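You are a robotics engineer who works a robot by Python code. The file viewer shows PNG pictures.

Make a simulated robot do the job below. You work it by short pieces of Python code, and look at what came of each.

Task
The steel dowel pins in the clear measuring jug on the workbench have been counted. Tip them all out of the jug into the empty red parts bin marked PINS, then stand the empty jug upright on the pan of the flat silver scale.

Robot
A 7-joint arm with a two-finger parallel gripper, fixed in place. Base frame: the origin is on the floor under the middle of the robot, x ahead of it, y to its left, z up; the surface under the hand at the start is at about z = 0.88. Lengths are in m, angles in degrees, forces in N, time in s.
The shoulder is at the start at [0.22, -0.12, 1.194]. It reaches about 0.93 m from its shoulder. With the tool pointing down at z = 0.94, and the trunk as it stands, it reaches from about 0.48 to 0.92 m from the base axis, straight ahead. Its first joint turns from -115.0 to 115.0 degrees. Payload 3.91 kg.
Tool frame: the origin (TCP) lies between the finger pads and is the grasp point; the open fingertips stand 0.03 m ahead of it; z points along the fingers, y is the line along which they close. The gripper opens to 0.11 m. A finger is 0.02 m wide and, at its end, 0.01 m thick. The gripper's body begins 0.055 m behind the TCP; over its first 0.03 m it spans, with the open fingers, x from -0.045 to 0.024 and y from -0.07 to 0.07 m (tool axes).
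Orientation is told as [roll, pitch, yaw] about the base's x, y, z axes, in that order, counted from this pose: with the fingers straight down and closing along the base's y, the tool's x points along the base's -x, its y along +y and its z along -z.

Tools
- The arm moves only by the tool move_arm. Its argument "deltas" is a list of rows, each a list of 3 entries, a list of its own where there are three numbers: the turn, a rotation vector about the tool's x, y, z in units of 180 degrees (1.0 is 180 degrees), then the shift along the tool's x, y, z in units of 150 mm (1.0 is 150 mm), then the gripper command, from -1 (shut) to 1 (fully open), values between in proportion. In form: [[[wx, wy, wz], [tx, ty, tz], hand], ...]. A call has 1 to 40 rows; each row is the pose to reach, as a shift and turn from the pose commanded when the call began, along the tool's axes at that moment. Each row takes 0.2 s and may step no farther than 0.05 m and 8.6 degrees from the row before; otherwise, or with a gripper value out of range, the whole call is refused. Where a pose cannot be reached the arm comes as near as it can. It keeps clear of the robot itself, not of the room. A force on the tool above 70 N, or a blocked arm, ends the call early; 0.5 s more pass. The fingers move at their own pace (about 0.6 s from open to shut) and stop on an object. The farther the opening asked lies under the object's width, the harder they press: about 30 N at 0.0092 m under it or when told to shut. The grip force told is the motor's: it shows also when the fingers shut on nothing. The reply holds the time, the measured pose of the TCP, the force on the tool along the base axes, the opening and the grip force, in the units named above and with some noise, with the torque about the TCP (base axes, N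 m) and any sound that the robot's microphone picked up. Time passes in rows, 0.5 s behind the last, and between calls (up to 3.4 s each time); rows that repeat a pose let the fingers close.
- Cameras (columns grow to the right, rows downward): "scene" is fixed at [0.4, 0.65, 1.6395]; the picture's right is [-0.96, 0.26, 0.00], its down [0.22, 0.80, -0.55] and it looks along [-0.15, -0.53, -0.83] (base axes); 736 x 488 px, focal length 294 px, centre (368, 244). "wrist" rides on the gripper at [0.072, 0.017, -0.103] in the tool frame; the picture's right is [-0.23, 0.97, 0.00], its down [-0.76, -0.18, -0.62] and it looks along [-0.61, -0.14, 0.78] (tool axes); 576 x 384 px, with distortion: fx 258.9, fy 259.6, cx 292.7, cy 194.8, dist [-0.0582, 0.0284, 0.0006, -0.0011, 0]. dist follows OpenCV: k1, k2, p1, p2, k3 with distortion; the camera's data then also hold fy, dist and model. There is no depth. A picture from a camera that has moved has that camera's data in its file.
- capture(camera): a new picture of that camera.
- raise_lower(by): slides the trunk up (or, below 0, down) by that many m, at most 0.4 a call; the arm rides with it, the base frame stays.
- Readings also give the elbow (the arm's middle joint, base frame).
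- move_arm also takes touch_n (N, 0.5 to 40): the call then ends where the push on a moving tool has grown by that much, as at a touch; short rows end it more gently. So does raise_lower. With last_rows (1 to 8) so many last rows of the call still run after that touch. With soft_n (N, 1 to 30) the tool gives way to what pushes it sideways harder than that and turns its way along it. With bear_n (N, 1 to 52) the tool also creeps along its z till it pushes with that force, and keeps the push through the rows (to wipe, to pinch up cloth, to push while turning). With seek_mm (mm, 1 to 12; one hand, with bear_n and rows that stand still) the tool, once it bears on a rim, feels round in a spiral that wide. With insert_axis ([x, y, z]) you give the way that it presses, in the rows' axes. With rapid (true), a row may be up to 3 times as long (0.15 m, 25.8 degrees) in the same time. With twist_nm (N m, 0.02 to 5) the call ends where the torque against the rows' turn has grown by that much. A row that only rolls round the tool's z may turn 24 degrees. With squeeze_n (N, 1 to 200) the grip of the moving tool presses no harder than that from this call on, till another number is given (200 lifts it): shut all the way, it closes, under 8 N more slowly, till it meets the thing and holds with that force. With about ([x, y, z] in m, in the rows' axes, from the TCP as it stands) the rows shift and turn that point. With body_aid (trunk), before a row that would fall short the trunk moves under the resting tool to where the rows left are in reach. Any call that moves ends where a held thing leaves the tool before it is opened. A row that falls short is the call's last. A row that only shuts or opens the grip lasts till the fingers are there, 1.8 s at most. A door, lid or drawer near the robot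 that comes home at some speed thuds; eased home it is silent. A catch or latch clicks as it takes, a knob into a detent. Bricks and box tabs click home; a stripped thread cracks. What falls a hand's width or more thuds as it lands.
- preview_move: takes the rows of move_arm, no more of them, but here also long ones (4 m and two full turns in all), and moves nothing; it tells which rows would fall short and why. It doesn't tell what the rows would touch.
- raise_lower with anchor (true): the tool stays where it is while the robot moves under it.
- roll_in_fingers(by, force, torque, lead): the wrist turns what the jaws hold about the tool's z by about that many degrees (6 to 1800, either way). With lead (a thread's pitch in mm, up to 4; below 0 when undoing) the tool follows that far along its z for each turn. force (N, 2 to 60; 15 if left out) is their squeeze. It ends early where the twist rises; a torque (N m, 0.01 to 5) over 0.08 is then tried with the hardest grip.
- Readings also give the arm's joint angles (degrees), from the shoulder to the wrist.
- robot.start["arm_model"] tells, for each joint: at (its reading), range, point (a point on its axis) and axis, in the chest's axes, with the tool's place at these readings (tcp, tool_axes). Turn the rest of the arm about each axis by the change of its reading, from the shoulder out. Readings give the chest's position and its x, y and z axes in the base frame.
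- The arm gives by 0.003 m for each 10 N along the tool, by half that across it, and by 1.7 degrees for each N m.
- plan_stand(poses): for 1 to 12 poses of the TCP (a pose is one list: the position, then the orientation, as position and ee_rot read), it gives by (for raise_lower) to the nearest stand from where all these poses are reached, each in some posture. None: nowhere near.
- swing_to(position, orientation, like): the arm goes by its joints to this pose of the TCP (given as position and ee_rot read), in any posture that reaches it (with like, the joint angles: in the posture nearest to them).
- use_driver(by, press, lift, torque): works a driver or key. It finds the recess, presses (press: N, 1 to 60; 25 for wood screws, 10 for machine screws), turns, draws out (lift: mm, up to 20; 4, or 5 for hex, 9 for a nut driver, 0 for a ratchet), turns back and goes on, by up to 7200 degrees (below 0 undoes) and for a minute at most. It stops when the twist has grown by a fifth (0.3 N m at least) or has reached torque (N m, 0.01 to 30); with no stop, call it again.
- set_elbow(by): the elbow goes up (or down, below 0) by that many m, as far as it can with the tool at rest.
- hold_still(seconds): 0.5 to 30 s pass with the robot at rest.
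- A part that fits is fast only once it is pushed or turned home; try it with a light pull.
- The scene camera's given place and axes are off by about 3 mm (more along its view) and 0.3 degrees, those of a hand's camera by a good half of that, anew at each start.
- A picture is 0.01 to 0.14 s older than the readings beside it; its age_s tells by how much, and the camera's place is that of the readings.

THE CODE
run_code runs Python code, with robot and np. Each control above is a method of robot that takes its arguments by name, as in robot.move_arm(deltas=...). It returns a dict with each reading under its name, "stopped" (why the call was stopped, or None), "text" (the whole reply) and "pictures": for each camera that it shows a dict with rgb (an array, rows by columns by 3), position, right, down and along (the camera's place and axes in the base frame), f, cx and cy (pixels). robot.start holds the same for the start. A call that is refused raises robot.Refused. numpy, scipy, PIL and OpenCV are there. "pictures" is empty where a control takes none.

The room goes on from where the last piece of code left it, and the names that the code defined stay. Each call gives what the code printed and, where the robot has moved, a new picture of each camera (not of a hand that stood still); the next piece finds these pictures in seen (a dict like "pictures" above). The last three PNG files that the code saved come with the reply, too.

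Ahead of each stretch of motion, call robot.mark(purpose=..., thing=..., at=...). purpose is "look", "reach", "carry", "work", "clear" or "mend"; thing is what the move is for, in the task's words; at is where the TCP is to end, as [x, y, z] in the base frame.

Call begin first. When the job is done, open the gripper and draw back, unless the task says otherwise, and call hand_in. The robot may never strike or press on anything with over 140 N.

Request:
begin()

```text
The code runs in /workdir/runs/start0.
time_s: 0.0
position: [0.464, 0.2931, 1.2762]
ee_rot: [0.0, 0.0, 0.0]
force: [0.1, 0.9, 0.3]
torque: [0.0, 0.01, 0.01]
opening: 0.1101
gripper_force: 0.0
joint angles: [-47.6, 17.1, 15.3, 91.1, -4.7, 72.4, 63.6]
elbow: [0.3121, -0.0032, 1.547]
trunk travel left (down, up): [-0.769, 0.221]
chest position: [0.2206, -0.0007, 1.1932]
chest axes: [[1.0, 0.0, -0.0007], [0.0, 1.0, 0.0], [0.0007, 0.0, 1.0]]
at 0 s; pictures: scene, wrist
```

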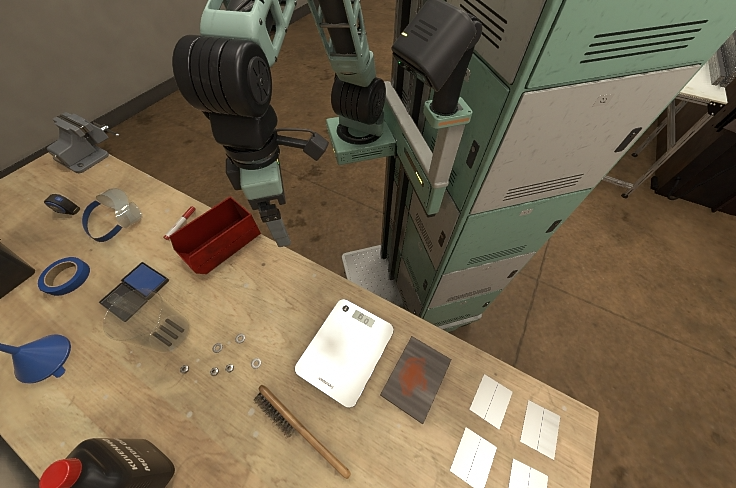

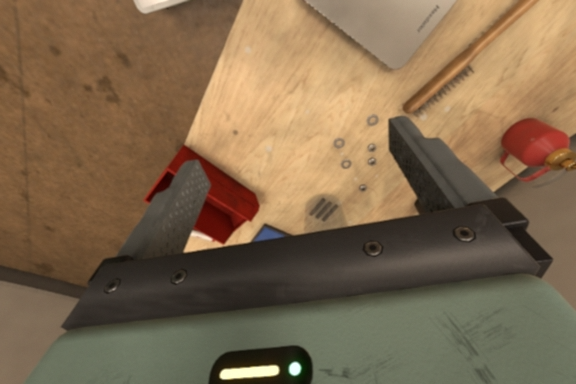

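```python
from PIL import Image
import cv2
print(robot.start.keys())
print(robot.start['arm_model'])
P=robot.start['pictures']
for k,v in P.items():
    print(k,{a:b for a,b in v.items() if a!='rgb'})
def crop(p,box,s,name):
    im=Image.fromarray(p['rgb']).crop(box); im=im.resize((im.width*s,im.height*s),Image.BICUBIC); im.save(name)
crop(P['scene'],(80,180,280,400),5,'a.png')
crop(P['wrist'],(130,100,400,260),4,'b.png')
crop(P['scene'],(0,0,736,488),2,'c.png')
```

```text
dict_keys(['stopped', 'text', 'time_s', 'position', 'ee_rot', 'force', 'torque', 'opening', 'gripper_force', 'joint angles', 'elbow', 'trunk travel left (down, up)', 'chest position', 'chest axes', 'pictures', 'arm_model'])
{'at': [-47.57, 17.07, 15.25, 91.14, -4.71, 72.37, 63.64], 'range': [[-112.0, 112.0], [-18.0, 155.0], [-147.0, 147.0], [2.0, 147.0], [-164.0, 164.0], [-115.0, 115.0], [-172.0, 172.0]], 'point': [[-0.0008, -0.12, -0.0996], [-0.0008, -0.12, 0.0004], [0.0218, -0.0952, 0.1098], [0.0908, -0.0047, 0.3545], [0.1445, 0.0967, 0.3579], [0.2421, 0.2931, 0.2884], [0.2423, 0.2931, 0.2184]], 'axis': [[0.0007, 0.0, -1.0], [-0.7382, 0.6746, -0.0005], [0.1974, 0.2167, 0.9561], [-0.8819, 0.4652, 0.0766], [0.4242, 0.8538, -0.3019], [-0.8958, 0.4445, -0.0016], [0.0019, 0.0002, -1.0]], 'slides': [False, False, False, False, False, False, False], 'tcp': [0.2425, 0.2932, 0.0834], 'tool_axes': [[-1.0, 0.0005, -0.0019], [0.0005, 1.0, 0.0002], [0.0019, 0.0002, -1.0]]}
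scene {'position': array([0.4   , 0.65  , 1.6395]), 'right': array([-0.9646,  0.2639,  0.    ]), 'down': array([ 0.2197,  0.8032, -0.5537]), 'along': array([-0.1461, -0.5341, -0.8327]), 'f': 294.3, 'cx': 368.0, 'cy': 244.0, 'age_s': 0.102}
wrist {'position': array([0.3908, 0.3114, 1.379 ]), 'right': array([2.280e-01, 9.736e-01, 1.000e-04]), 'down': array([ 0.7611, -0.1782,  0.6236]), 'along': array([ 0.6072, -0.1422, -0.7817]), 'f': 258.9, 'cx': 292.7, 'cy': 194.8, 'fy': 259.6, 'dist': array([-0.0582,  0.0284,  0.0006, -0.0011,  0.    ]), 'model': 'radial', 'age_s': 0.034}
at 0 s; pictures: a.png, b.png, c.png
```

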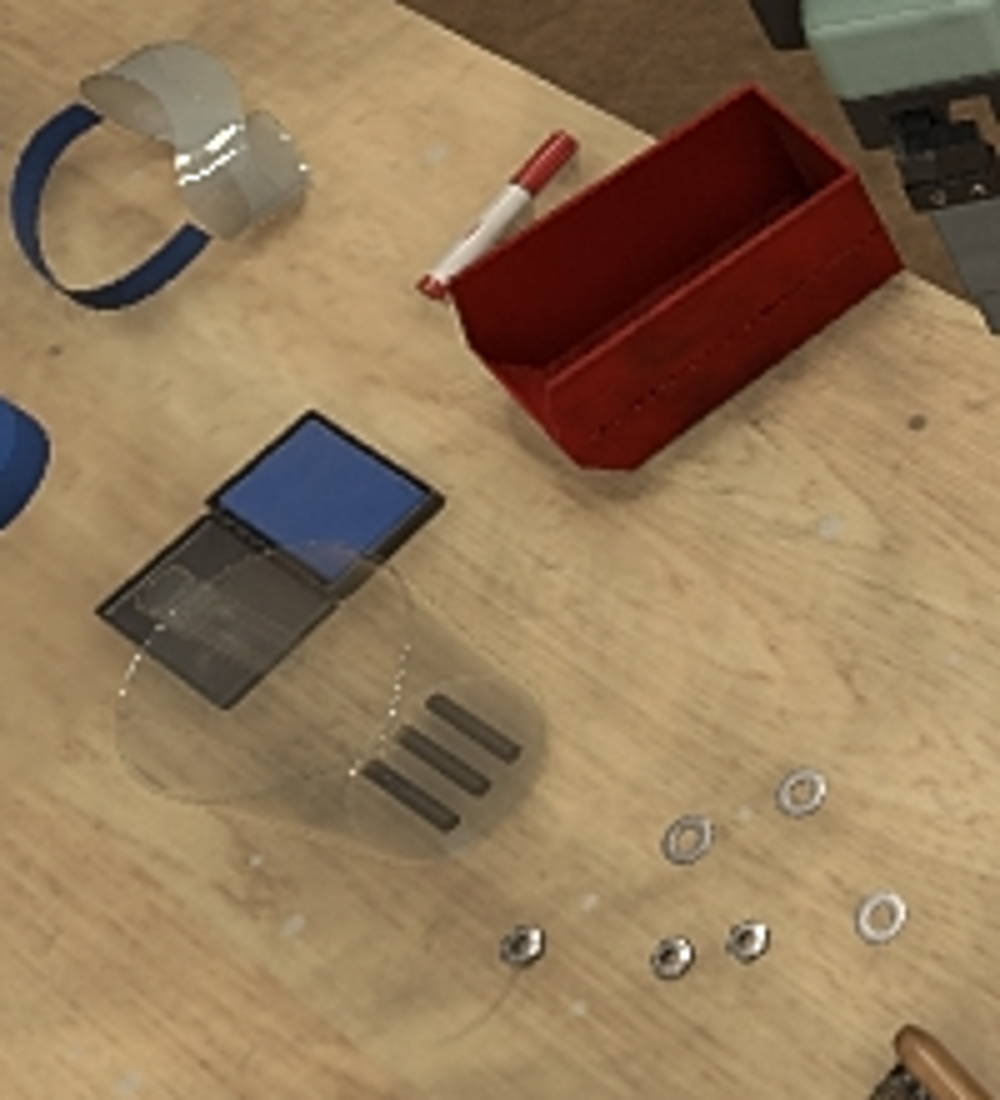

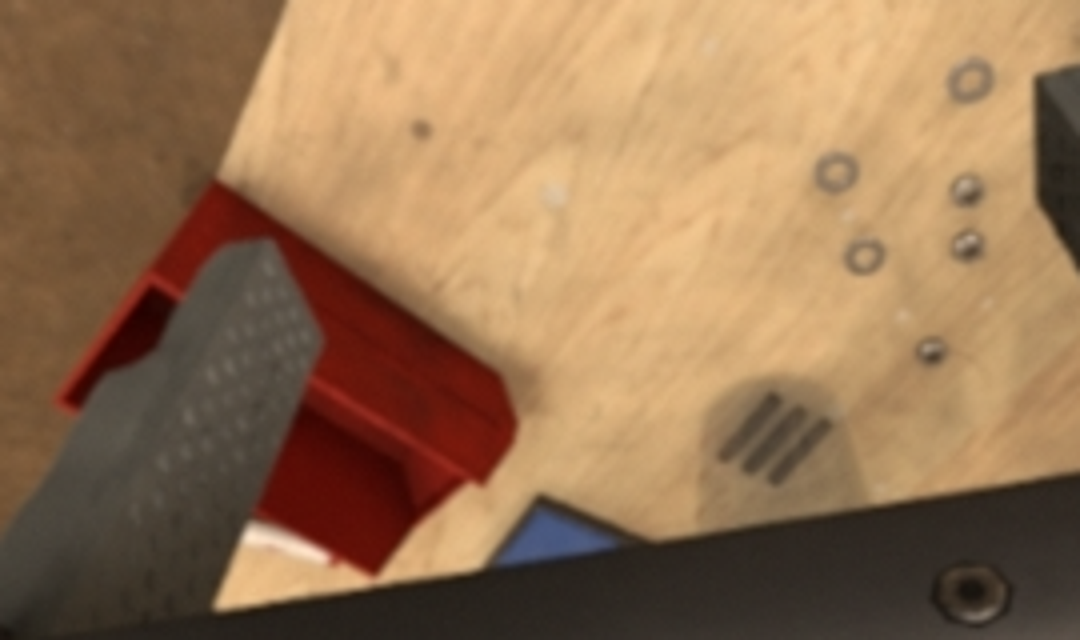

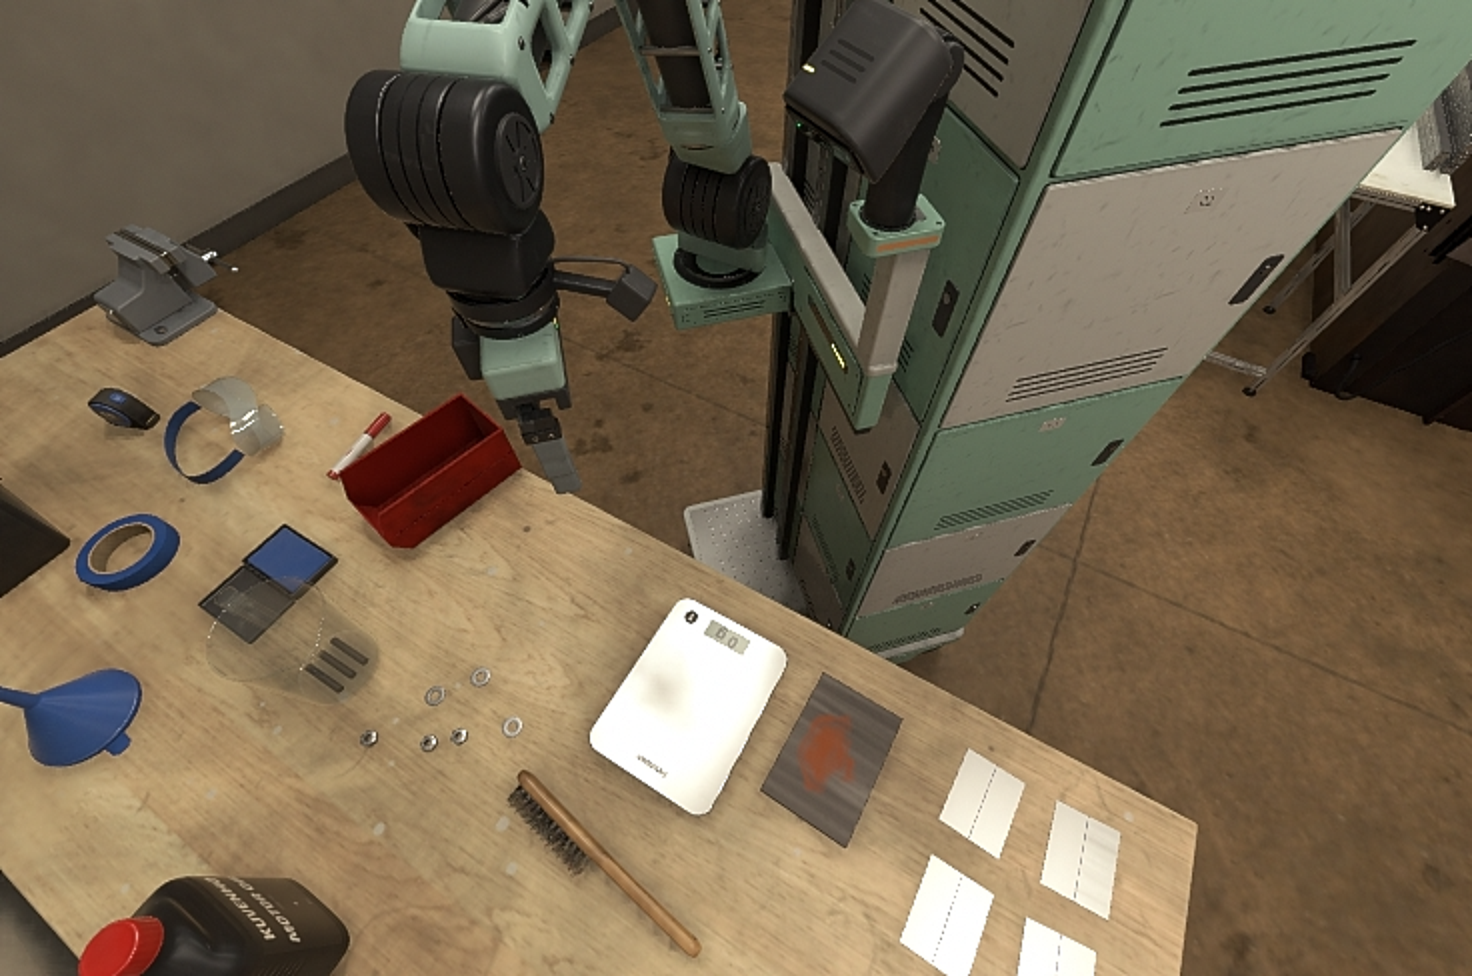

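```python
from scipy.spatial.transform import Rotation as Rot
def avg(cam,n=10):
    ps=[robot.capture(camera=cam) for _ in range(n)]
    ps=[p['pictures'][cam] for p in ps]
    q=dict(ps[-1]); q['rgbf']=np.mean([p['rgb'].astype(float) for p in ps],0); q['rgb']=q['rgbf'].round().clip(0,255).astype(np.uint8)
    return q
def ray(p,u,v):
    if 'dist' in p:
        K=np.array([[p['f'],0,p['cx']],[0,p['fy'],p['cy']],[0,0,1]])
        x,y=cv2.undistortPoints(np.array([[[u,v]]],float),K,np.array(p['dist']))[0,0]
    else: x,y=(u-p['cx'])/p['f'],(v-p['cy'])/p['f']
    d=np.array(p['along'])+x*np.array(p['right'])+y*np.array(p['down'])
    return np.array(p['position']),d/np.linalg.norm(d)
def onz(p,u,v,z):
    o,d=ray(p,u,v); return o+d*(z-o[2])/d[2]
def proj(p,X):
    X=np.atleast_2d(X)-np.array(p['position'])
    c=np.stack([X@p['right'],X@p['down'],X@p['along']],1)
    if 'dist' in p:
        K=np.array([[p['f'],0,p['cx']],[0,p['fy'],p['cy']],[0,0,1]])
        return cv2.projectPoints(c,np.zeros(3),np.zeros(3),K,np.array(p['dist']))[0][:,0]
    return np.stack([p['cx']+p['f']*c[:,0]/c[:,2],p['cy']+p['f']*c[:,1]/c[:,2]],1)
def tri(*obs):
    A=np.zeros((3,3));b=np.zeros(3);rs=[]
    for p,u,v in obs:
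        o,d=ray(p,u,v);M=np.eye(3)-np.outer(d,d);A+=M;b+=M@o;rs.append((o,M))
    X=np.linalg.solve(A,b); return X,[round(float(np.linalg.norm(M@(X-o))),4) for o,M in rs]
S0=avg('scene',16);W0=avg('wrist',16)
print(robot.capture(camera='scene')['text'])
def crop(p,box,s,name,enh=False,pts=None,lines=None):
    a=p.get('rgbf',p['rgb']).astype(np.float32)[box[1]:box[3],box[0]:box[2]]
    a=cv2.resize(a,None,fx=s,fy=s,interpolation=cv2.INTER_CUBIC)
    if enh:
        lo,hi=np.percentile(a,enh,axis=(0,1)),np.percentile(a,99.5,axis=(0,1)); a=(a-lo)/(hi-lo)*255
    a=np.ascontiguousarray(a.clip(0,255).astype(np.uint8))
    T=lambda uv:((np.array(uv)-box[:2]+0.5)*s-0.5).round().astype(np.int32)
    if pts is not None:
        for q in T(pts): cv2.circle(a,tuple(int(x) for x in q),3,(0,255,0),-1)
    if lines is not None:
        for l in lines: cv2.polylines(a,[T(l)],False,(0,255,255),1,cv2.LINE_AA)
    Image.fromarray(a).save(name)
crop(S0,(90,270,210,370),10,'a.png',enh=3)
crop(W0,(280,170,380,245),10,'b.png',enh=15)
np.set_printoptions(precision=4,suppress=True)
def sa(x,y): return (S0,80+(x+.5)/5-.5,180+(y+.5)/5-.5)
def wb(x,y): return (W0,130+(x+.5)/4-.5,100+(y+.5)/4-.5)
for n,a,b in [('w1',(801,792),(836,172)),('w2',(688,838),(864,256)),('w3',(881,917),(970,80)),('n1',(522,945),(931,350)),('n2',(673,957),(966,245)),('knot',(917,423),(421,129)),('pinmid',(444,761),(773,440)),('binA',(853,172),(152,277)),('binB',(752,87),(60,404)),('binC',(548,381),(485,483)),('binD',(449,281),(378,574)),('binE',(903,268),(217,180)),('binF',(636,467),(502,378)),('binG',(583,466),(518,425)),('pad',(444,497),(540,494))]:
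    print(n,*tri(sa(*a),wb(*b)))
```

```text
taken
w1 [0.6645 0.35   0.8713] [0.0026, 0.0026]
w2 [0.72   0.3591 0.8729] [0.0026, 0.0026]
w3 [0.6281 0.4236 0.8711] [0.0023, 0.0023]
n1 [0.7958 0.3917 0.8749] [0.0018, 0.0018]
n2 [0.7257 0.4164 0.8737] [0.0021, 0.0021]
knot [0.5922 0.138  0.8645] [0.0027, 0.0027]
pinmid [0.8396 0.2872 0.8804] [0.0033, 0.0033]
binA [0.5894 0.026  0.9724] [0.0034, 0.0034]
binB [ 0.6421 -0.0509  0.9817] [0.0044, 0.0044]
binC [0.7485 0.136  0.9781] [0.0015, 0.0015]
binD [0.8078 0.0492 0.9741] [0.0022, 0.0022]
binE [0.5922 0.0193 0.8675] [0.0035, 0.0035]
binF [0.7474 0.1359 0.8845] [0.0043, 0.0043]
binG [0.7653 0.1433 0.9091] [0.0048, 0.0048]
pad [0.8529 0.1265 0.881 ] [0.0021, 0.0021]
at 0 s; pictures: a.png, b.png
```

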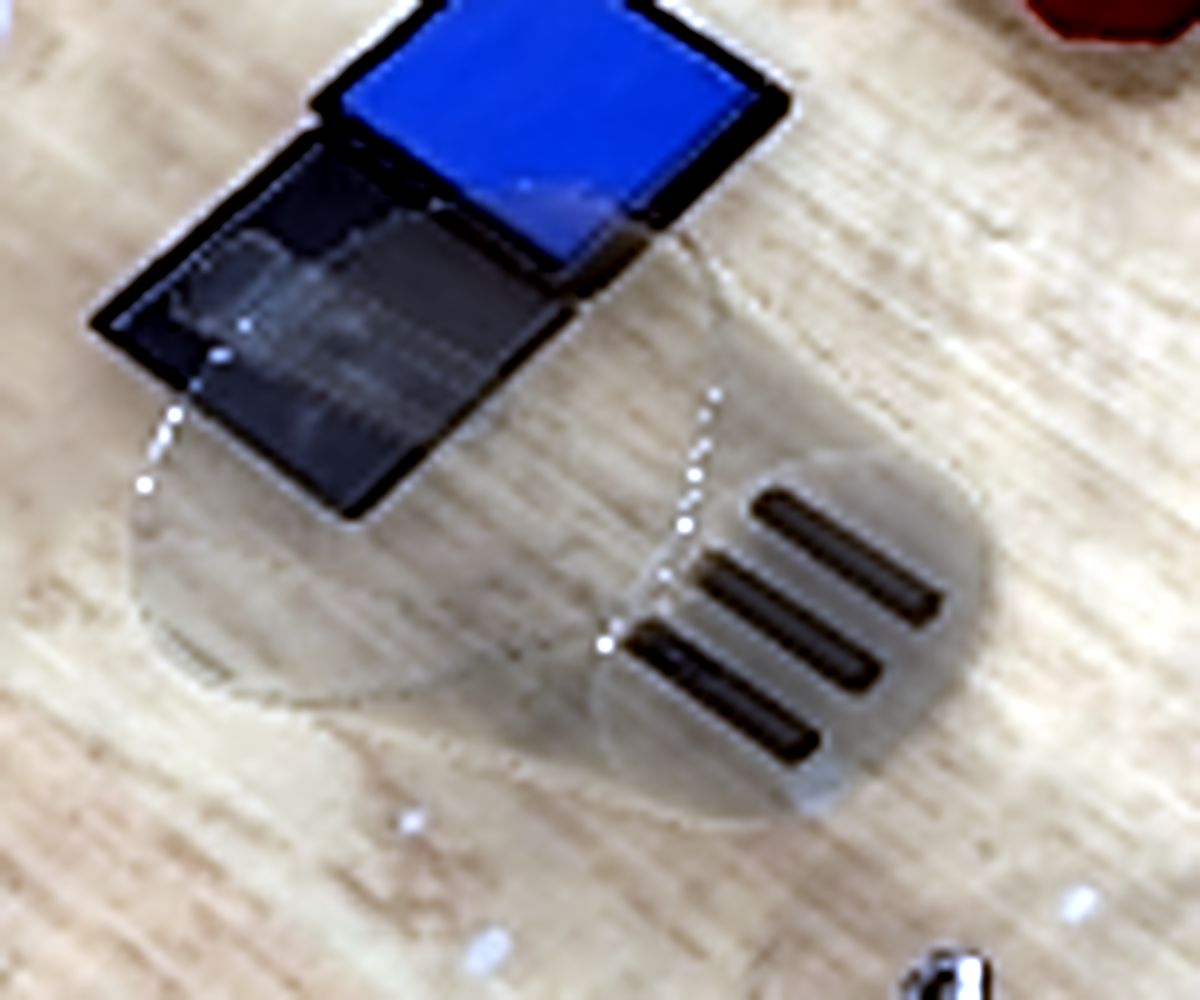

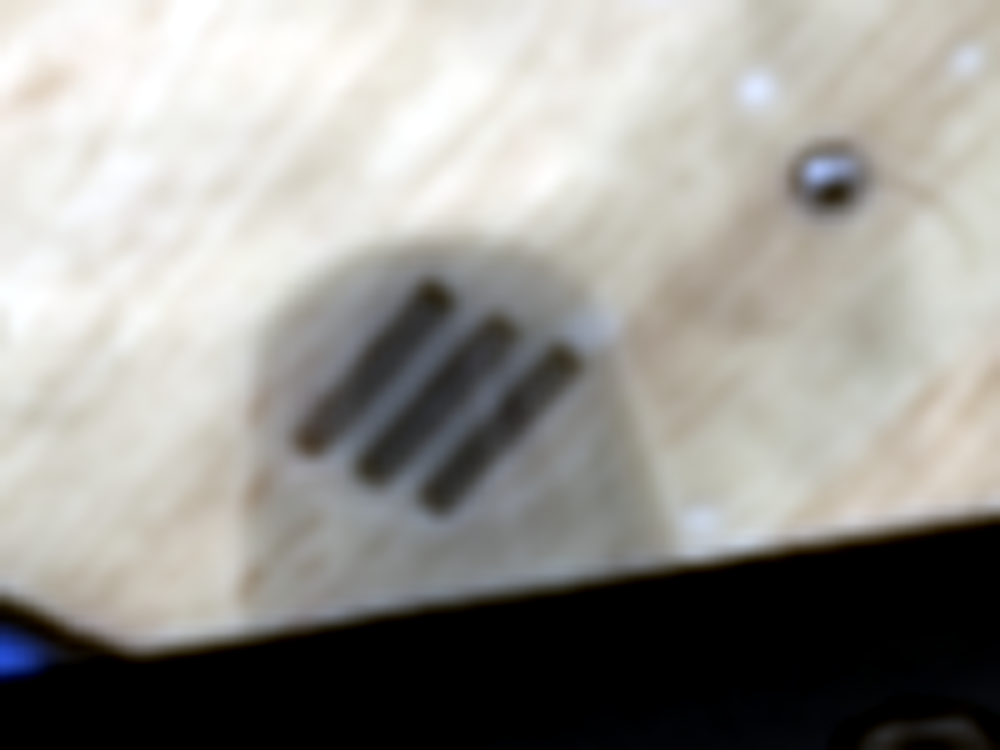

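```python
from scipy.optimize import least_squares
def cv(box,s,pts): return [(box[0]+(x+.5)/s-.5,box[1]+(y+.5)/s-.5) for x,y in pts]
rim=cv((90,270),10,[(145,485),(175,413),(220,355),(130,560),(160,630),(230,688),(320,706),(420,690),(515,655),(605,643),(665,575),(685,525),(695,473),(715,393),(720,310),(680,240),(620,200),(525,182),(435,207),(360,230)])
base=cv((90,270),10,[(597,700),(620,770),(680,815),(750,825),(820,810),(900,750),(960,680),(993,580),(975,500),(920,460),(850,450),(780,470)])
for zt in (0.872,0.88):
    B=np.array([onz(S0,*q,zt+.002) for q in base])
    f=least_squares(lambda c:np.linalg.norm(B[:,:2]-c[:2],axis=1)-c[2],[.84,.29,.04]);print(zt,f.x,np.abs(f.fun).max())
    for z in np.arange(.98,1.06,.01):
        B=np.array([onz(S0,*q,z) for q in rim])
        f=least_squares(lambda c:np.linalg.norm(B[:,:2]-c[:2],axis=1)-c[2],[.84,.29,.04]);print('  ',round(z,3),f.x)
    print(f.fun)
B=np.array([onz(W0,*q,.876) for q in cv((280,170),10,[(255,350),(290,290),(360,250),(450,233),(530,255),(590,300),(625,360)])])
f=least_squares(lambda c:np.linalg.norm(B[:,:2]-c[:2],axis=1)-c[2],[.84,.29,.04]);print(f.x,f.fun)
for q in cv((90,270),10,[(170,290),(255,230),(245,325),(320,270)]): print(onz(S0,*q,1.01))
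for q in [(343,298),(395,326),(352,409),(293,371)]: print('scale',onz(S0,*q,.895))
for q in [(104,150),(598,412),(590,487),(0,436),(0,178)]: print('table',onz(S0,*q,.875))
crop(S0,(270,280,420,420),7,'a.png')
crop(W0,(280,0,576,200),4,'b.png')
```

```text
0.872 [0.8372 0.2899 0.0485] 0.0016941733390337665
   0.98 [0.8609 0.2705 0.0645]
   0.99 [0.8539 0.2762 0.0635]
   1.0 [0.8469 0.282  0.0625]
   1.01 [0.8399 0.2877 0.0616]
   1.02 [0.8329 0.2935 0.0606]
   1.03 [0.8259 0.2992 0.0596]
   1.04 [0.8189 0.305  0.0586]
   1.05 [0.8119 0.3107 0.0577]
   1.06 [0.805  0.3165 0.0567]
[ 0.0003  0.0011  0.0006  0.0005 -0.0018 -0.0028 -0.0029 -0.0029 -0.0015
  0.0085  0.0065  0.0026 -0.0019 -0.004  -0.003  -0.0028 -0.0015  0.0013
  0.0004  0.0033]
0.88 [0.8327 0.2937 0.048 ] 0.0016764681974017759
   0.98 [0.8609 0.2705 0.0645]
   0.99 [0.8539 0.2762 0.0635]
   1.0 [0.8469 0.282  0.0625]
   1.01 [0.8399 0.2877 0.0616]
   1.02 [0.8329 0.2935 0.0606]
   1.03 [0.8259 0.2992 0.0596]
   1.04 [0.8189 0.305  0.0586]
   1.05 [0.8119 0.3107 0.0577]
   1.06 [0.805  0.3165 0.0567]
[ 0.0003  0.0011  0.0006  0.0005 -0.0018 -0.0028 -0.0029 -0.0029 -0.0015
  0.0085  0.0065  0.0026 -0.0019 -0.004  -0.003  -0.0028 -0.0015  0.0013
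  0.0004  0.0033]
[0.8415 0.2859 0.0486] [-0.0009  0.0007  0.0004  0.0009 -0.001  -0.0014  0.0013]
[0.9058 0.233  1.01  ]
[0.89   0.2219 1.01  ]
[0.8876 0.2467 1.01  ]
[0.8736 0.2367 1.01  ]
scale [0.381 0.324 0.895]
scale [0.2692 0.4342 0.895 ]
scale [0.4192 0.5861 0.895 ]
scale [0.5351 0.473  0.895 ]
table [ 1.1565 -0.5476  0.875 ]
table [-0.1154  0.7369  0.875 ]
table [-0.0103  0.8445  0.875 ]
table [1.1706 0.4322 0.875 ]
table [ 1.4906 -0.4767  0.875 ]
at 0 s; pictures: a.png, b.png
```

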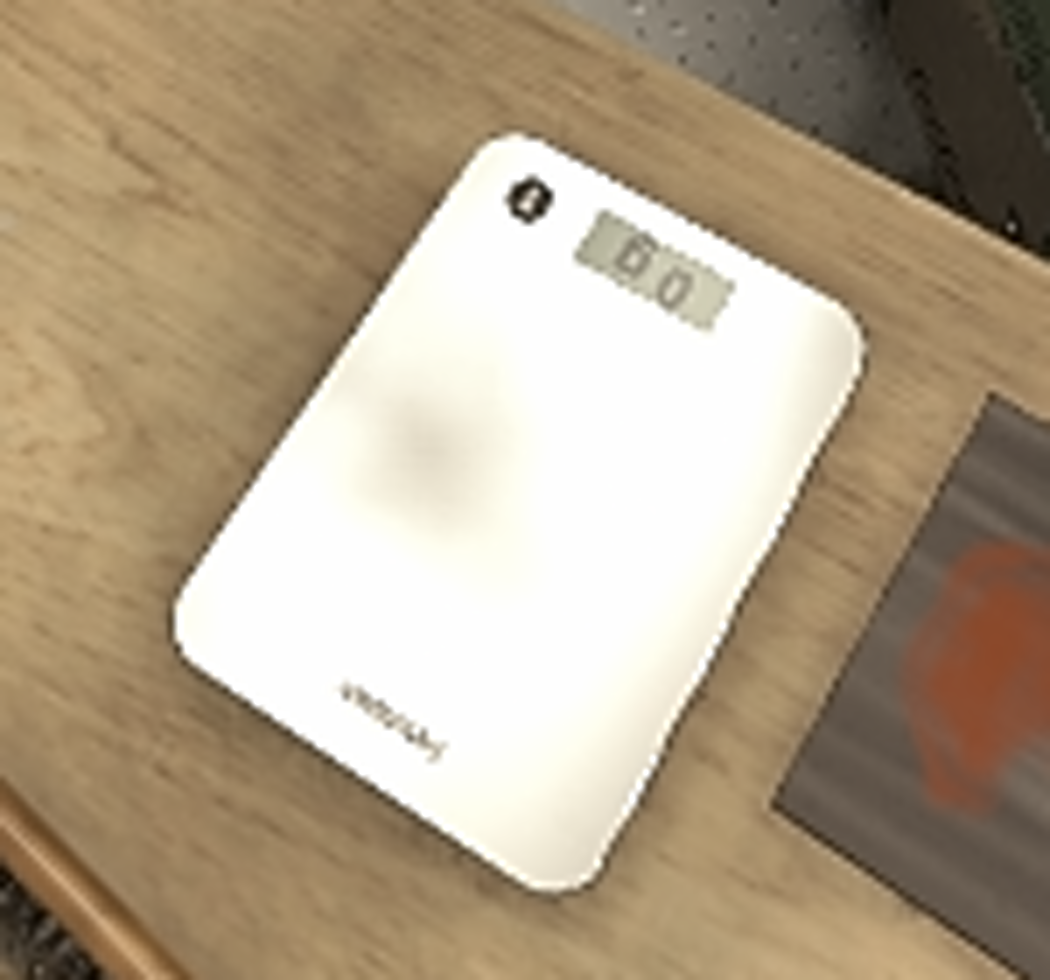

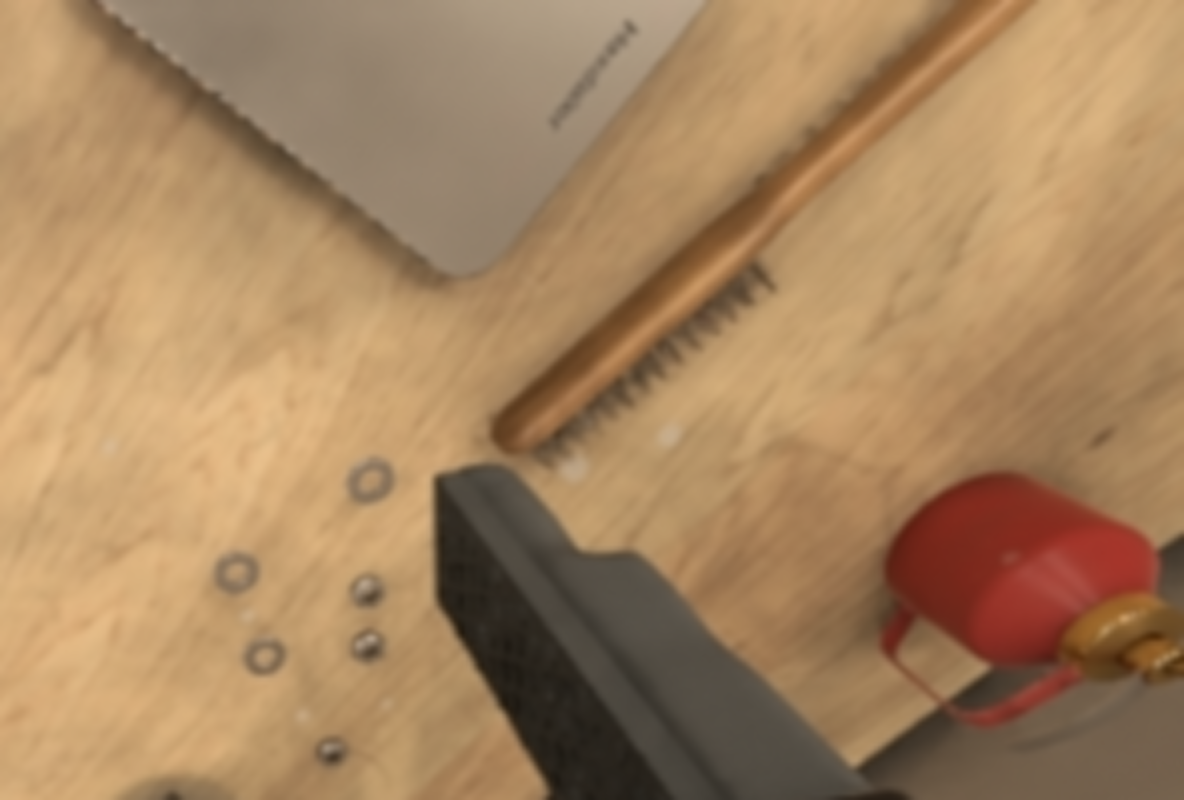

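```python
def crop2(p,box,s,name,lo,hi):
    a=p.get('rgbf',p['rgb']).astype(np.float32)[box[1]:box[3],box[0]:box[2]]
    a=cv2.resize(a,None,fx=s,fy=s,interpolation=cv2.INTER_LANCZOS4)
    Image.fromarray(((a-lo)/(np.array(hi)-lo)*255).clip(0,255).astype(np.uint8)).save(name)
S0=avg('scene',40)
crop2(S0,(95,275,165,335),16,'a.png',np.array([40,35,30]),np.array([130,115,95]))
a=S0['rgbf'];r=(a[...,2]+1)/(a[...,0]+1)
q={'rgb':np.repeat(r[...,None],3,2)}
crop2(q,(90,270,210,370),10,'b.png',0.52,0.8)
crop(S0,(160,20,340,260),5,'c.png')
# gripper geometry in tool frame
WT=dict(W0);WT.update(position=np.array([0.072,0.017,-0.103]))
R0=np.diag([-1.,1,-1])
for k in('right','down','along'): WT[k]=R0.T@W0[k]
WT['position']=R0.T@(W0['position']-np.array(robot.start['position']));print(WT['position'])
def onpl(p,u,v,ax,val):
    o,d=ray(p,u,v); return o+d*(val-o[ax])/d[ax]
for q in [(65,327),(105,260),(485,203),(540,272),(548,262),(505,199),(576,320),(0,384)]: print(q,onpl(WT,*q,0,0.022),onpl(WT,*q,0,0.015))
for q in [(389,119),(389,150),(435,210),(420,195)]: print(q,onpl(WT,*q,1,0.055))
for q in [(389,119),(406,116),(423,137),(439,138),(460,165),(500,198)]: print(q,onpl(WT,*q,0,0.01))
```

```text
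[ 0.0732  0.0183 -0.1028]
(65, 327) [ 0.022  -0.0531 -0.0736] [ 0.015  -0.0628 -0.0696]
(105, 260) [ 0.022  -0.0552 -0.0526] [ 0.015  -0.0653 -0.0457]
(485, 203) [ 0.022   0.0561 -0.0544] [ 0.015   0.0613 -0.0478]
(540, 272) [ 0.022   0.055  -0.0744] [ 0.015   0.0601 -0.0705]
(548, 262) [ 0.022   0.0577 -0.0726] [ 0.015   0.0631 -0.0684]
(505, 199) [ 0.022   0.061  -0.0542] [ 0.015   0.0669 -0.0475]
(576, 320) [ 0.022   0.054  -0.0832] [ 0.015   0.0589 -0.0806]
(0, 384) [ 0.022  -0.0597 -0.0845] [ 0.015  -0.0704 -0.082 ]
(389, 119) [0.0114 0.055  0.0249]
(389, 150) [-0.0074  0.055   0.0254]
(435, 210) [ 0.0001  0.055  -0.033 ]
(420, 195) [-0.0039  0.055  -0.0193]
(389, 119) [0.01   0.0558 0.0277]
(406, 116) [0.01   0.0645 0.0272]
(423, 137) [0.01   0.0638 0.003 ]
(439, 138) [ 0.01    0.0693 -0.0004]
(460, 165) [ 0.01    0.0677 -0.022 ]
(500, 198) [ 0.01   0.07  -0.042]
at 0 s; pictures: a.png, b.png, c.png
```

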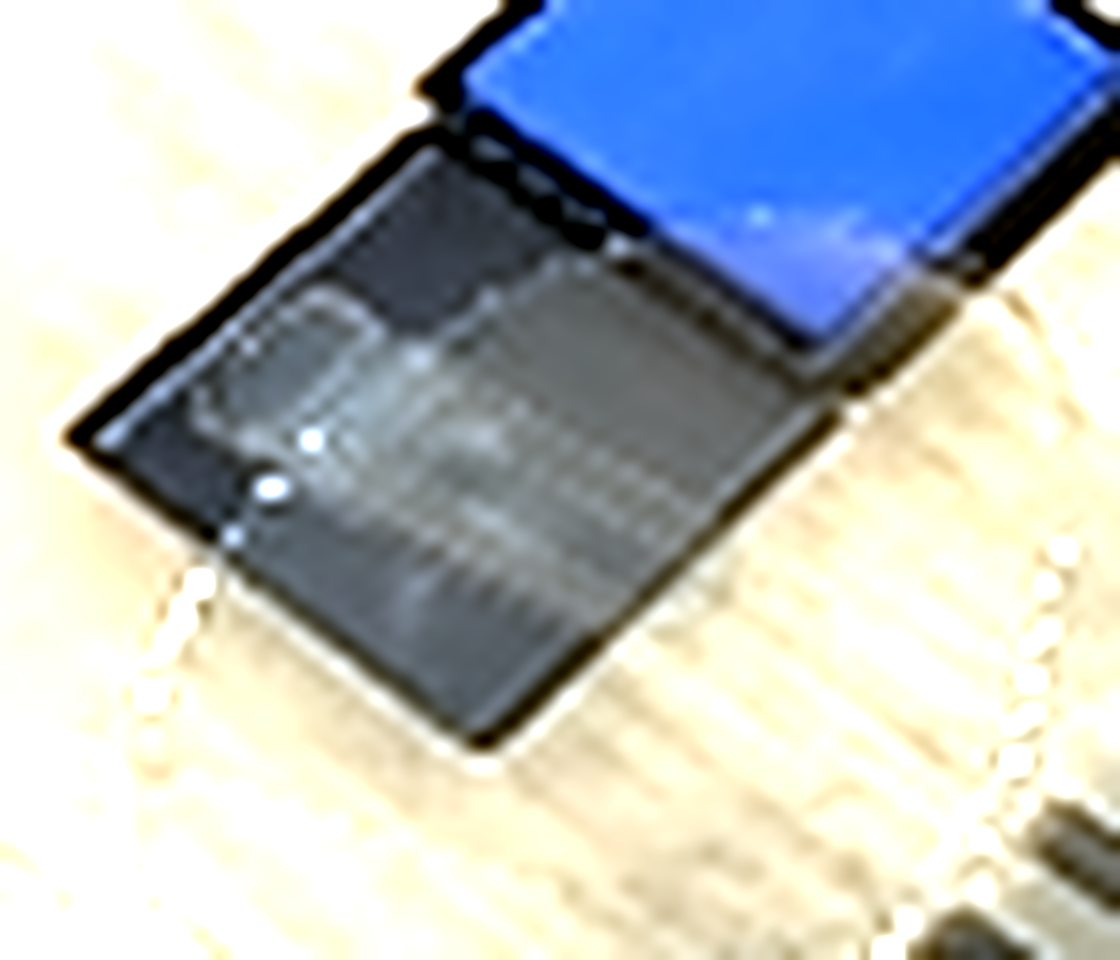

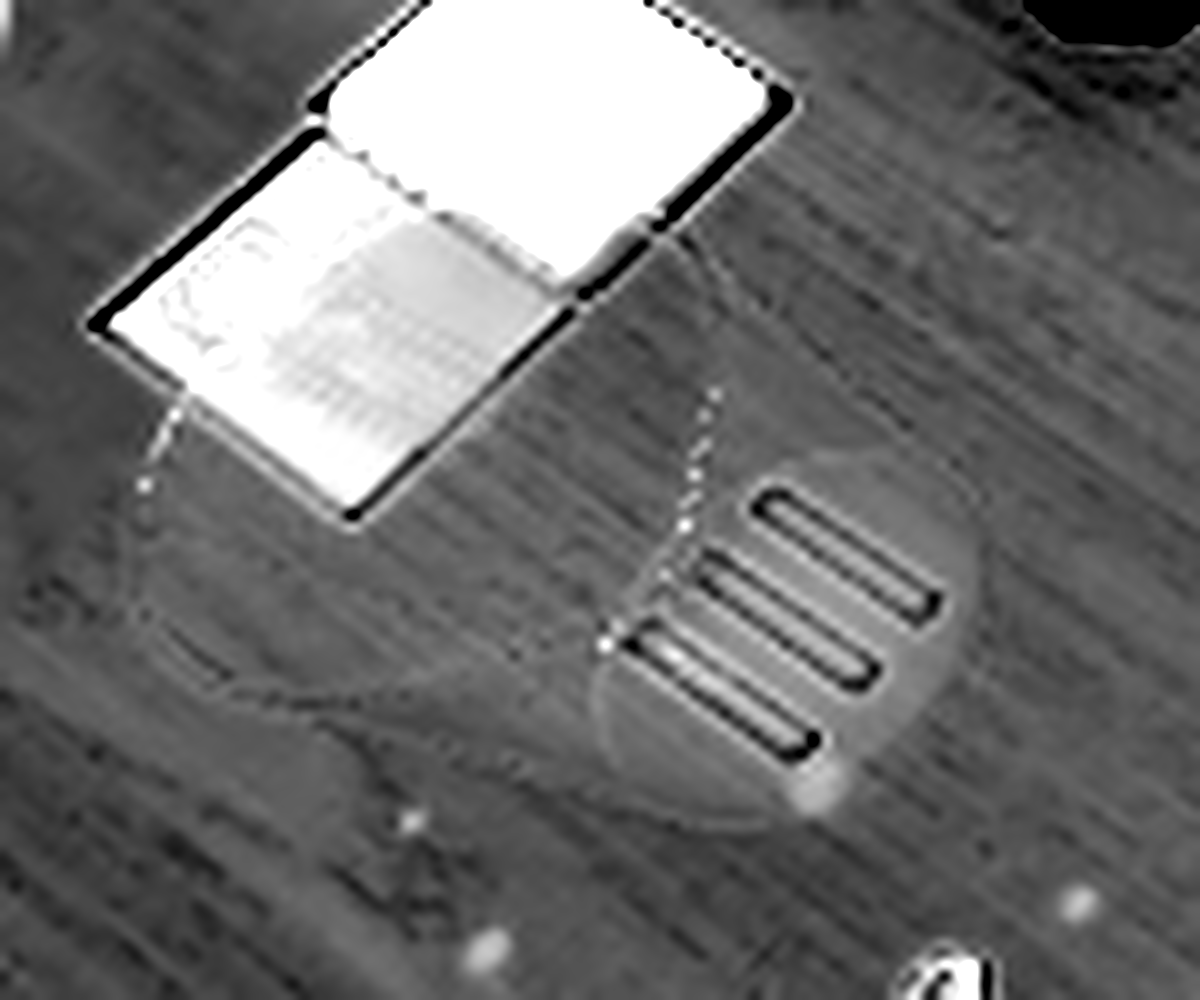

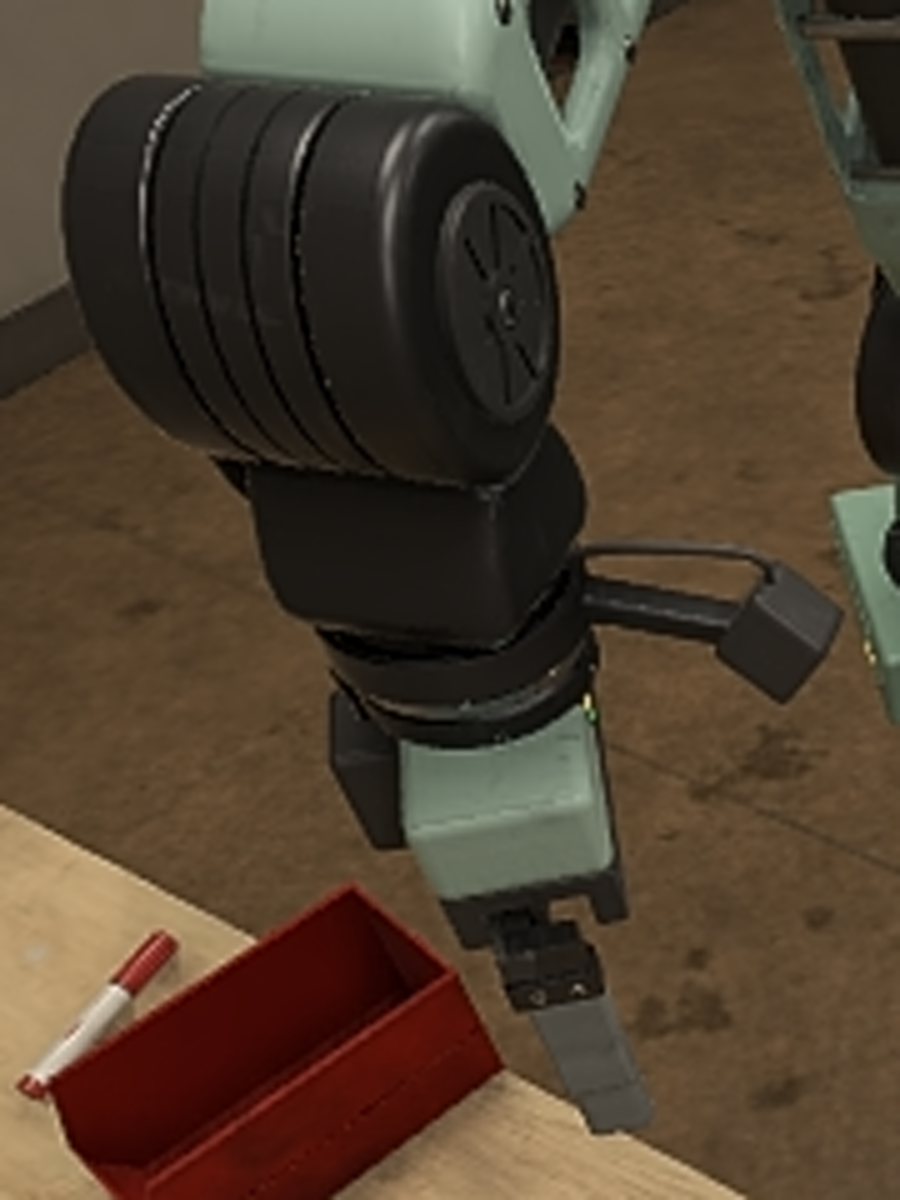

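```python
AM=robot.start['arm_model'];q0=np.array(AM['at']);RNG=np.array(AM['range'])
CH=np.array(robot.start['chest position'])
def fk(q,dz=0):
    R=np.eye(3);t=np.zeros(3);pts=[]
    for i in range(7):
        a=np.array(AM['axis'][i]);a/=np.linalg.norm(a);p=np.array(AM['point'][i]);pts.append(R@p+t+CH+[0,0,dz])
        Ri=Rot.from_rotvec(a*np.radians(q[i]-q0[i])).as_matrix()
        t=t+R@(p-Ri@p);R=R@Ri
    return R@np.array(AM['tcp'])+t+CH+[0,0,dz],R@np.array(AM['tool_axes']).T,pts
def ik(p,R,qs,dz=0):
    def f(q):
        pp,RR,_=fk(q,dz)
        return np.r_[(pp-p)*1000,Rot.from_matrix(RR@R.T).as_rotvec()*200,(q-qs)*0.02]
    r=least_squares(f,np.clip(qs,RNG[:,0]+.1,RNG[:,1]-.1),bounds=(RNG[:,0],RNG[:,1]))
    return r.x,np.linalg.norm(r.fun[:6])
Z=np.array([0,0,1.])
def hz(a): return np.array([np.cos(np.radians(a)),np.sin(np.radians(a)),0])
def rot(ax,deg): return Rot.from_rotvec(np.array(ax,float)*np.radians(deg)).as_matrix()
def Rside(az,pitch,up=1):
    z=hz(az)*np.cos(np.radians(pitch))-Z*np.sin(np.radians(pitch));y=hz(az-90)*up
    return np.stack([np.cross(y,z),y,z],1)
def R2e(R): return Rot.from_matrix(R@R0.T).as_euler('xyz',degrees=True)
def e2R(e): return Rot.from_euler('xyz',e,degrees=True).as_matrix()@R0
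def rows(poses,base):
    p0,Rb=base
    return [[(Rot.from_matrix(Rb.T@R).as_rotvec()/np.pi).tolist(),(Rb.T@(p-p0)/.15).tolist(),float(g)] for p,R,g in poses]
p_start=np.array(robot.start['position'])
C=np.array([.838,.289,0]);bar=C+hz(-45)*.093+Z*.97
np.set_printoptions(precision=3,suppress=True,linewidth=160)
for name,az0,up in (('up-',180,1),('up+',-180,1),('down',0,-1)):
    Rg=Rside(45,30,up);pg=bar-Rg[:,2]*.015;pp=pg-Rg[:,2]*.08+Z*.02
    poses=[(p_start+(pp-p_start)*s,Rside(az0+(45-az0)*s,90-60*s,up),1) for s in np.linspace(0,1,11)[1:]]+[(pg,Rg,1)]
    q=q0
    print(name)
    for p,R,g in poses:
        q,e=ik(p,R,q);print(q.round(0),round(e,1))
    print(robot.preview_move(deltas=rows(poses,(p_start,R0)))['text'])
```

```text
up-
[-43.  21.  13.  90.   1.  72.  68.] 0.0
[-38.  24.  10.  90.   8.  70.  72.] 0.0
[-33.  27.   8.  90.  15.  67.  75.] 0.0
[-28.  30.   7.  90.  23.  62.  77.] 0.0
[-23.  33.   7.  92.  32.  56.  79.] 0.0
[-18.  36.   8.  94.  42.  49.  78.] 0.0
[-13.  39.  11.  96.  53.  39.  74.] 0.0
[-6. 43. 17. 98. 70. 29. 64.] 0.0
[ -8.  46.  14.  99. 104.  26.  39.] 0.0
[-16.  50.   3.  99. 136.  33.  23.] 0.0
[-18.  63.   4.  81. 135.  28.  26.] 0.0
every row is in reach
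up+
[-40.  23.  19.  88.  -4.  76.  36.] 0.0
[-36.  30.  22.  82.  -8.  82.  13.] 0.0
[-34.  37.  23.  76. -17.  88.  -8.] 0.0
[-35.  41.  24.  74. -29.  89. -28.] 0.0
[-34.  43.  24.  77. -41.  84. -46.] 0.0
[-32.  42.  23.  85. -55.  72. -58.] 0.0
[-29.  40.  22.  95. -73.  55. -63.] 0.0
[ -23.   41.   21.  104. -102.   38.  -58.] 0.0
[  -3.   48.   34.  106. -144.   32.  -50.] 0.0
[  20.   69.   58.   99. -164.   19.  -75.] 0.0
[  10.   78.   54.   81. -164.   14.  -77.] 0.0
every row is in reach
down
[-46.  18.  14.  95. -10.  65.  58.] 0.0
[-44.  18.  12.  99. -15.  56.  54.] 0.0
[-42.  19.  11. 103. -20.  46.  51.] 0.0
[-40.  21.   8. 106. -26.  35.  48.] 0.0
[-38.  23.   5. 109. -32.  23.  47.] 0.0
[-38.  26.  -1. 111. -37.  10.  45.] 0.0
[-39.  31.  -8. 111. -38.  -4.  42.] 0.0
[-36.  37. -11. 109. -39. -17.  37.] 0.0
[-31.  43. -11. 105. -42. -29.  34.] 0.0
[-25.  51. -10.  99. -46. -39.  33.] 0.0
[-26.  64.  -9.  81. -46. -33.  36.] 0.0
every row is in reach
at 0 s; pictures: scene, wrist
```

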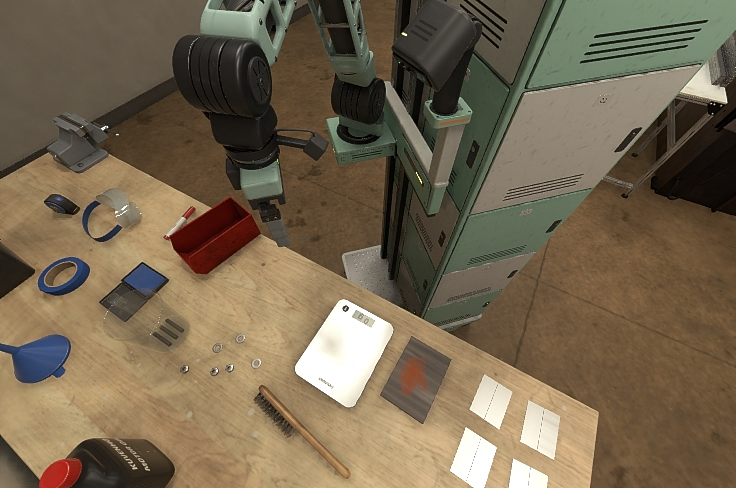

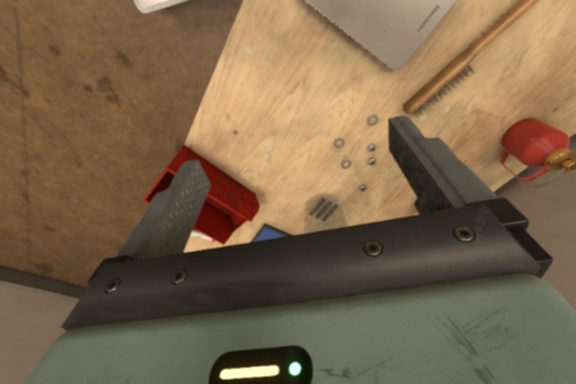

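```python
ZT=0.875
def Rj(al,th): return rot(Z,al)@rot([0,1,0],th)
LIP=np.array([.069,0,.14])
Rg=Rside(45,30,1);pg=bar-Rg[:,2]*.015;pp=pg-Rg[:,2]*.08+Z*.02
J0=(C+Z*ZT,Rj(135,0));Gp=J0[1].T@(pg-J0[0]);GR=J0[1].T@Rg
def tcp_lip(lip,al,th):
    R=Rj(al,th);o=np.array(lip)-R@LIP;return o+R@Gp,R@GR,-1
BC=np.array([.697,.04,0])
poses=[(p_start+(pp-p_start)*s,Rside(180-135*s,90-60*s,1),1) for s in np.linspace(0,1,7)[1:]]+[(pg,Rg,1)]
l0=J0[0]+J0[1]@LIP
poses+=[tcp_lip(l0+Z*.13,135,0)]
for s in (.25,.5,.75,1): poses.append(tcp_lip((l0+Z*.13)*(1-s)+s*(BC+Z*1.09),135+75*s,45*s))
for th,z in((60,1.06),(75,1.03),(90,1.0),(105,.985),(120,.985),(130,.99),(105,1.0),(75,1.05),(45,1.1)): poses.append(tcp_lip(BC+Z*z,210,th))
ls=np.array([.41,.463,.895])+Rj(160,0)@LIP
for s in (.25,.5,.75,1): poses.append(tcp_lip((BC+Z*1.1)*(1-s)+s*(ls+Z*.06),210-50*s,45*(1-s)))
poses.append(tcp_lip(ls,160,0))
q=q0
for p,R,g in poses:
    q,e=ik(p,R,q);pts=fk(q)[2];print(p,q.round(0),round(e,1),'elbow',pts[3],'wrist',pts[5])
print(robot.preview_move(deltas=rows(poses,(p_start,R0)))['text'])
```

```text
[0.528 0.272 1.236] [-40.  23.  11.  90.   6.  71.  71.] 0.0 elbow [0.355 0.002 1.531] wrist [0.56  0.258 1.438]
[0.591 0.25  1.197] [-32.  28.   8.  90.  18.  66.  76.] 0.0 elbow [ 0.399 -0.004  1.512] wrist [0.641 0.201 1.389]
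[0.655 0.229 1.157] [-23.  33.   7.  92.  32.  56.  79.] 0.0 elbow [ 0.437 -0.023  1.494] wrist [0.694 0.134 1.334]
[0.718 0.208 1.117] [-14.  38.  10.  95.  49.  42.  76.] 0.0 elbow [ 0.472 -0.049  1.473] wrist [0.718 0.076 1.274]
[0.782 0.186 1.077] [-5. 44. 18. 99. 79. 26. 57.] 0.0 elbow [ 0.508 -0.082  1.444] wrist [0.722 0.041 1.209]
[0.846 0.165 1.037] [-19.  50.  -1.  99. 135.  35.  26.] 0.0 elbow [ 0.52  -0.02   1.409] wrist [0.72 0.04 1.14]
[0.895 0.214 0.977] [-21.  63.   0.  81. 134.  30.  29.] 0.0 elbow [0.555 0.006 1.331] wrist [0.769 0.089 1.08 ]
[0.895 0.214 1.107] [-16.  50.   7.  84. 117.  20.  45.] 0.0 elbow [ 0.521 -0.027  1.412] wrist [0.769 0.089 1.21 ]
[0.909 0.178 1.126] [-14.  51.  -1.  77.  90.  37.  52.] 0.0 elbow [ 0.531 -0.041  1.404] wrist [0.813 0.028 1.227]
[0.904 0.155 1.145] [-10.  53.  -1.  70.  80.  53.  42.] 0.0 elbow [ 0.542 -0.063  1.394] wrist [ 0.842 -0.016  1.24 ]
[0.875 0.132 1.163] [-6. 53.  0. 68. 74. 67. 27.] 0.0 elbow [ 0.547 -0.087  1.391] wrist [ 0.854 -0.053  1.248]
[0.826 0.099 1.178] [-1. 52.  3. 70. 68. 82. 10.] 0.0 elbow [ 0.545 -0.113  1.397] wrist [ 0.852 -0.091  1.25 ]
[0.802 0.085 1.182] [  3.  48.   6.  82.  73.  80. -12.] 0.0 elbow [ 0.53  -0.134  1.419] wrist [ 0.814 -0.113  1.233]
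[0.771 0.068 1.177] [  8.  47.   9.  92.  79.  81. -34.] 0.0 elbow [ 0.52  -0.156  1.429] wrist [ 0.774 -0.135  1.203]
[0.736 0.048 1.162] [ 13.  47.  12. 101.  81.  85. -57.] 0.0 elbow [ 0.52  -0.18   1.424] wrist [ 0.736 -0.158  1.162]
[0.699 0.026 1.151] [ 17.  50.  14. 107.  81.  91. -78.] 0.0 elbow [ 0.523 -0.205  1.413] wrist [ 0.702 -0.177  1.125]
[0.661 0.004 1.144] [ 21.  52.  15. 111.  77.  97. -96.] 0.0 elbow [ 0.526 -0.23   1.397] wrist [ 0.674 -0.194  1.093]
[ 0.638 -0.009  1.138] [  24.   55.   17.  113.   73.  100. -108.] 0.0 elbow [ 0.528 -0.246  1.384] wrist [ 0.659 -0.202  1.072]
[0.699 0.026 1.166] [ 18.  48.  15. 107.  80.  90. -76.] 0.0 elbow [ 0.515 -0.208  1.423] wrist [ 0.702 -0.177  1.14 ]
[0.771 0.068 1.197] [  9.  45.  11.  92.  78.  81. -32.] 0.0 elbow [ 0.512 -0.159  1.439] wrist [ 0.774 -0.135  1.223]
[0.826 0.099 1.188] [-1. 52.  3. 69. 68. 83. 11.] 0.0 elbow [ 0.542 -0.112  1.401] wrist [ 0.852 -0.091  1.26 ]
[0.761 0.186 1.158] [-10.  42.   4.  92.  78.  62.  14.] 0.0 elbow [ 0.499 -0.068  1.451] wrist [ 0.76  -0.     1.243]
[0.686 0.265 1.125] [-19.  38.   7. 108.  97.  46.  14.] 0.0 elbow [ 0.466 -0.029  1.473] wrist [0.662 0.084 1.22 ]
[0.596 0.34  1.091] [-35.  37.   7. 117. 131.  38.   6.] 0.0 elbow [0.428 0.032 1.478] wrist [0.553 0.167 1.192]
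[0.493 0.419 1.057] [-66.  40.  -7. 119. 164.  41.  12.] 0.0 elbow [0.335 0.128 1.462] wrist [0.432 0.252 1.16 ]
[0.493 0.419 0.997] [-73.  50. -16. 118. 164.  49.  18.] 0.0 elbow [0.32  0.178 1.413] wrist [0.432 0.252 1.1  ]
every row is in reach
at 0 s; pictures: scene, wrist
```

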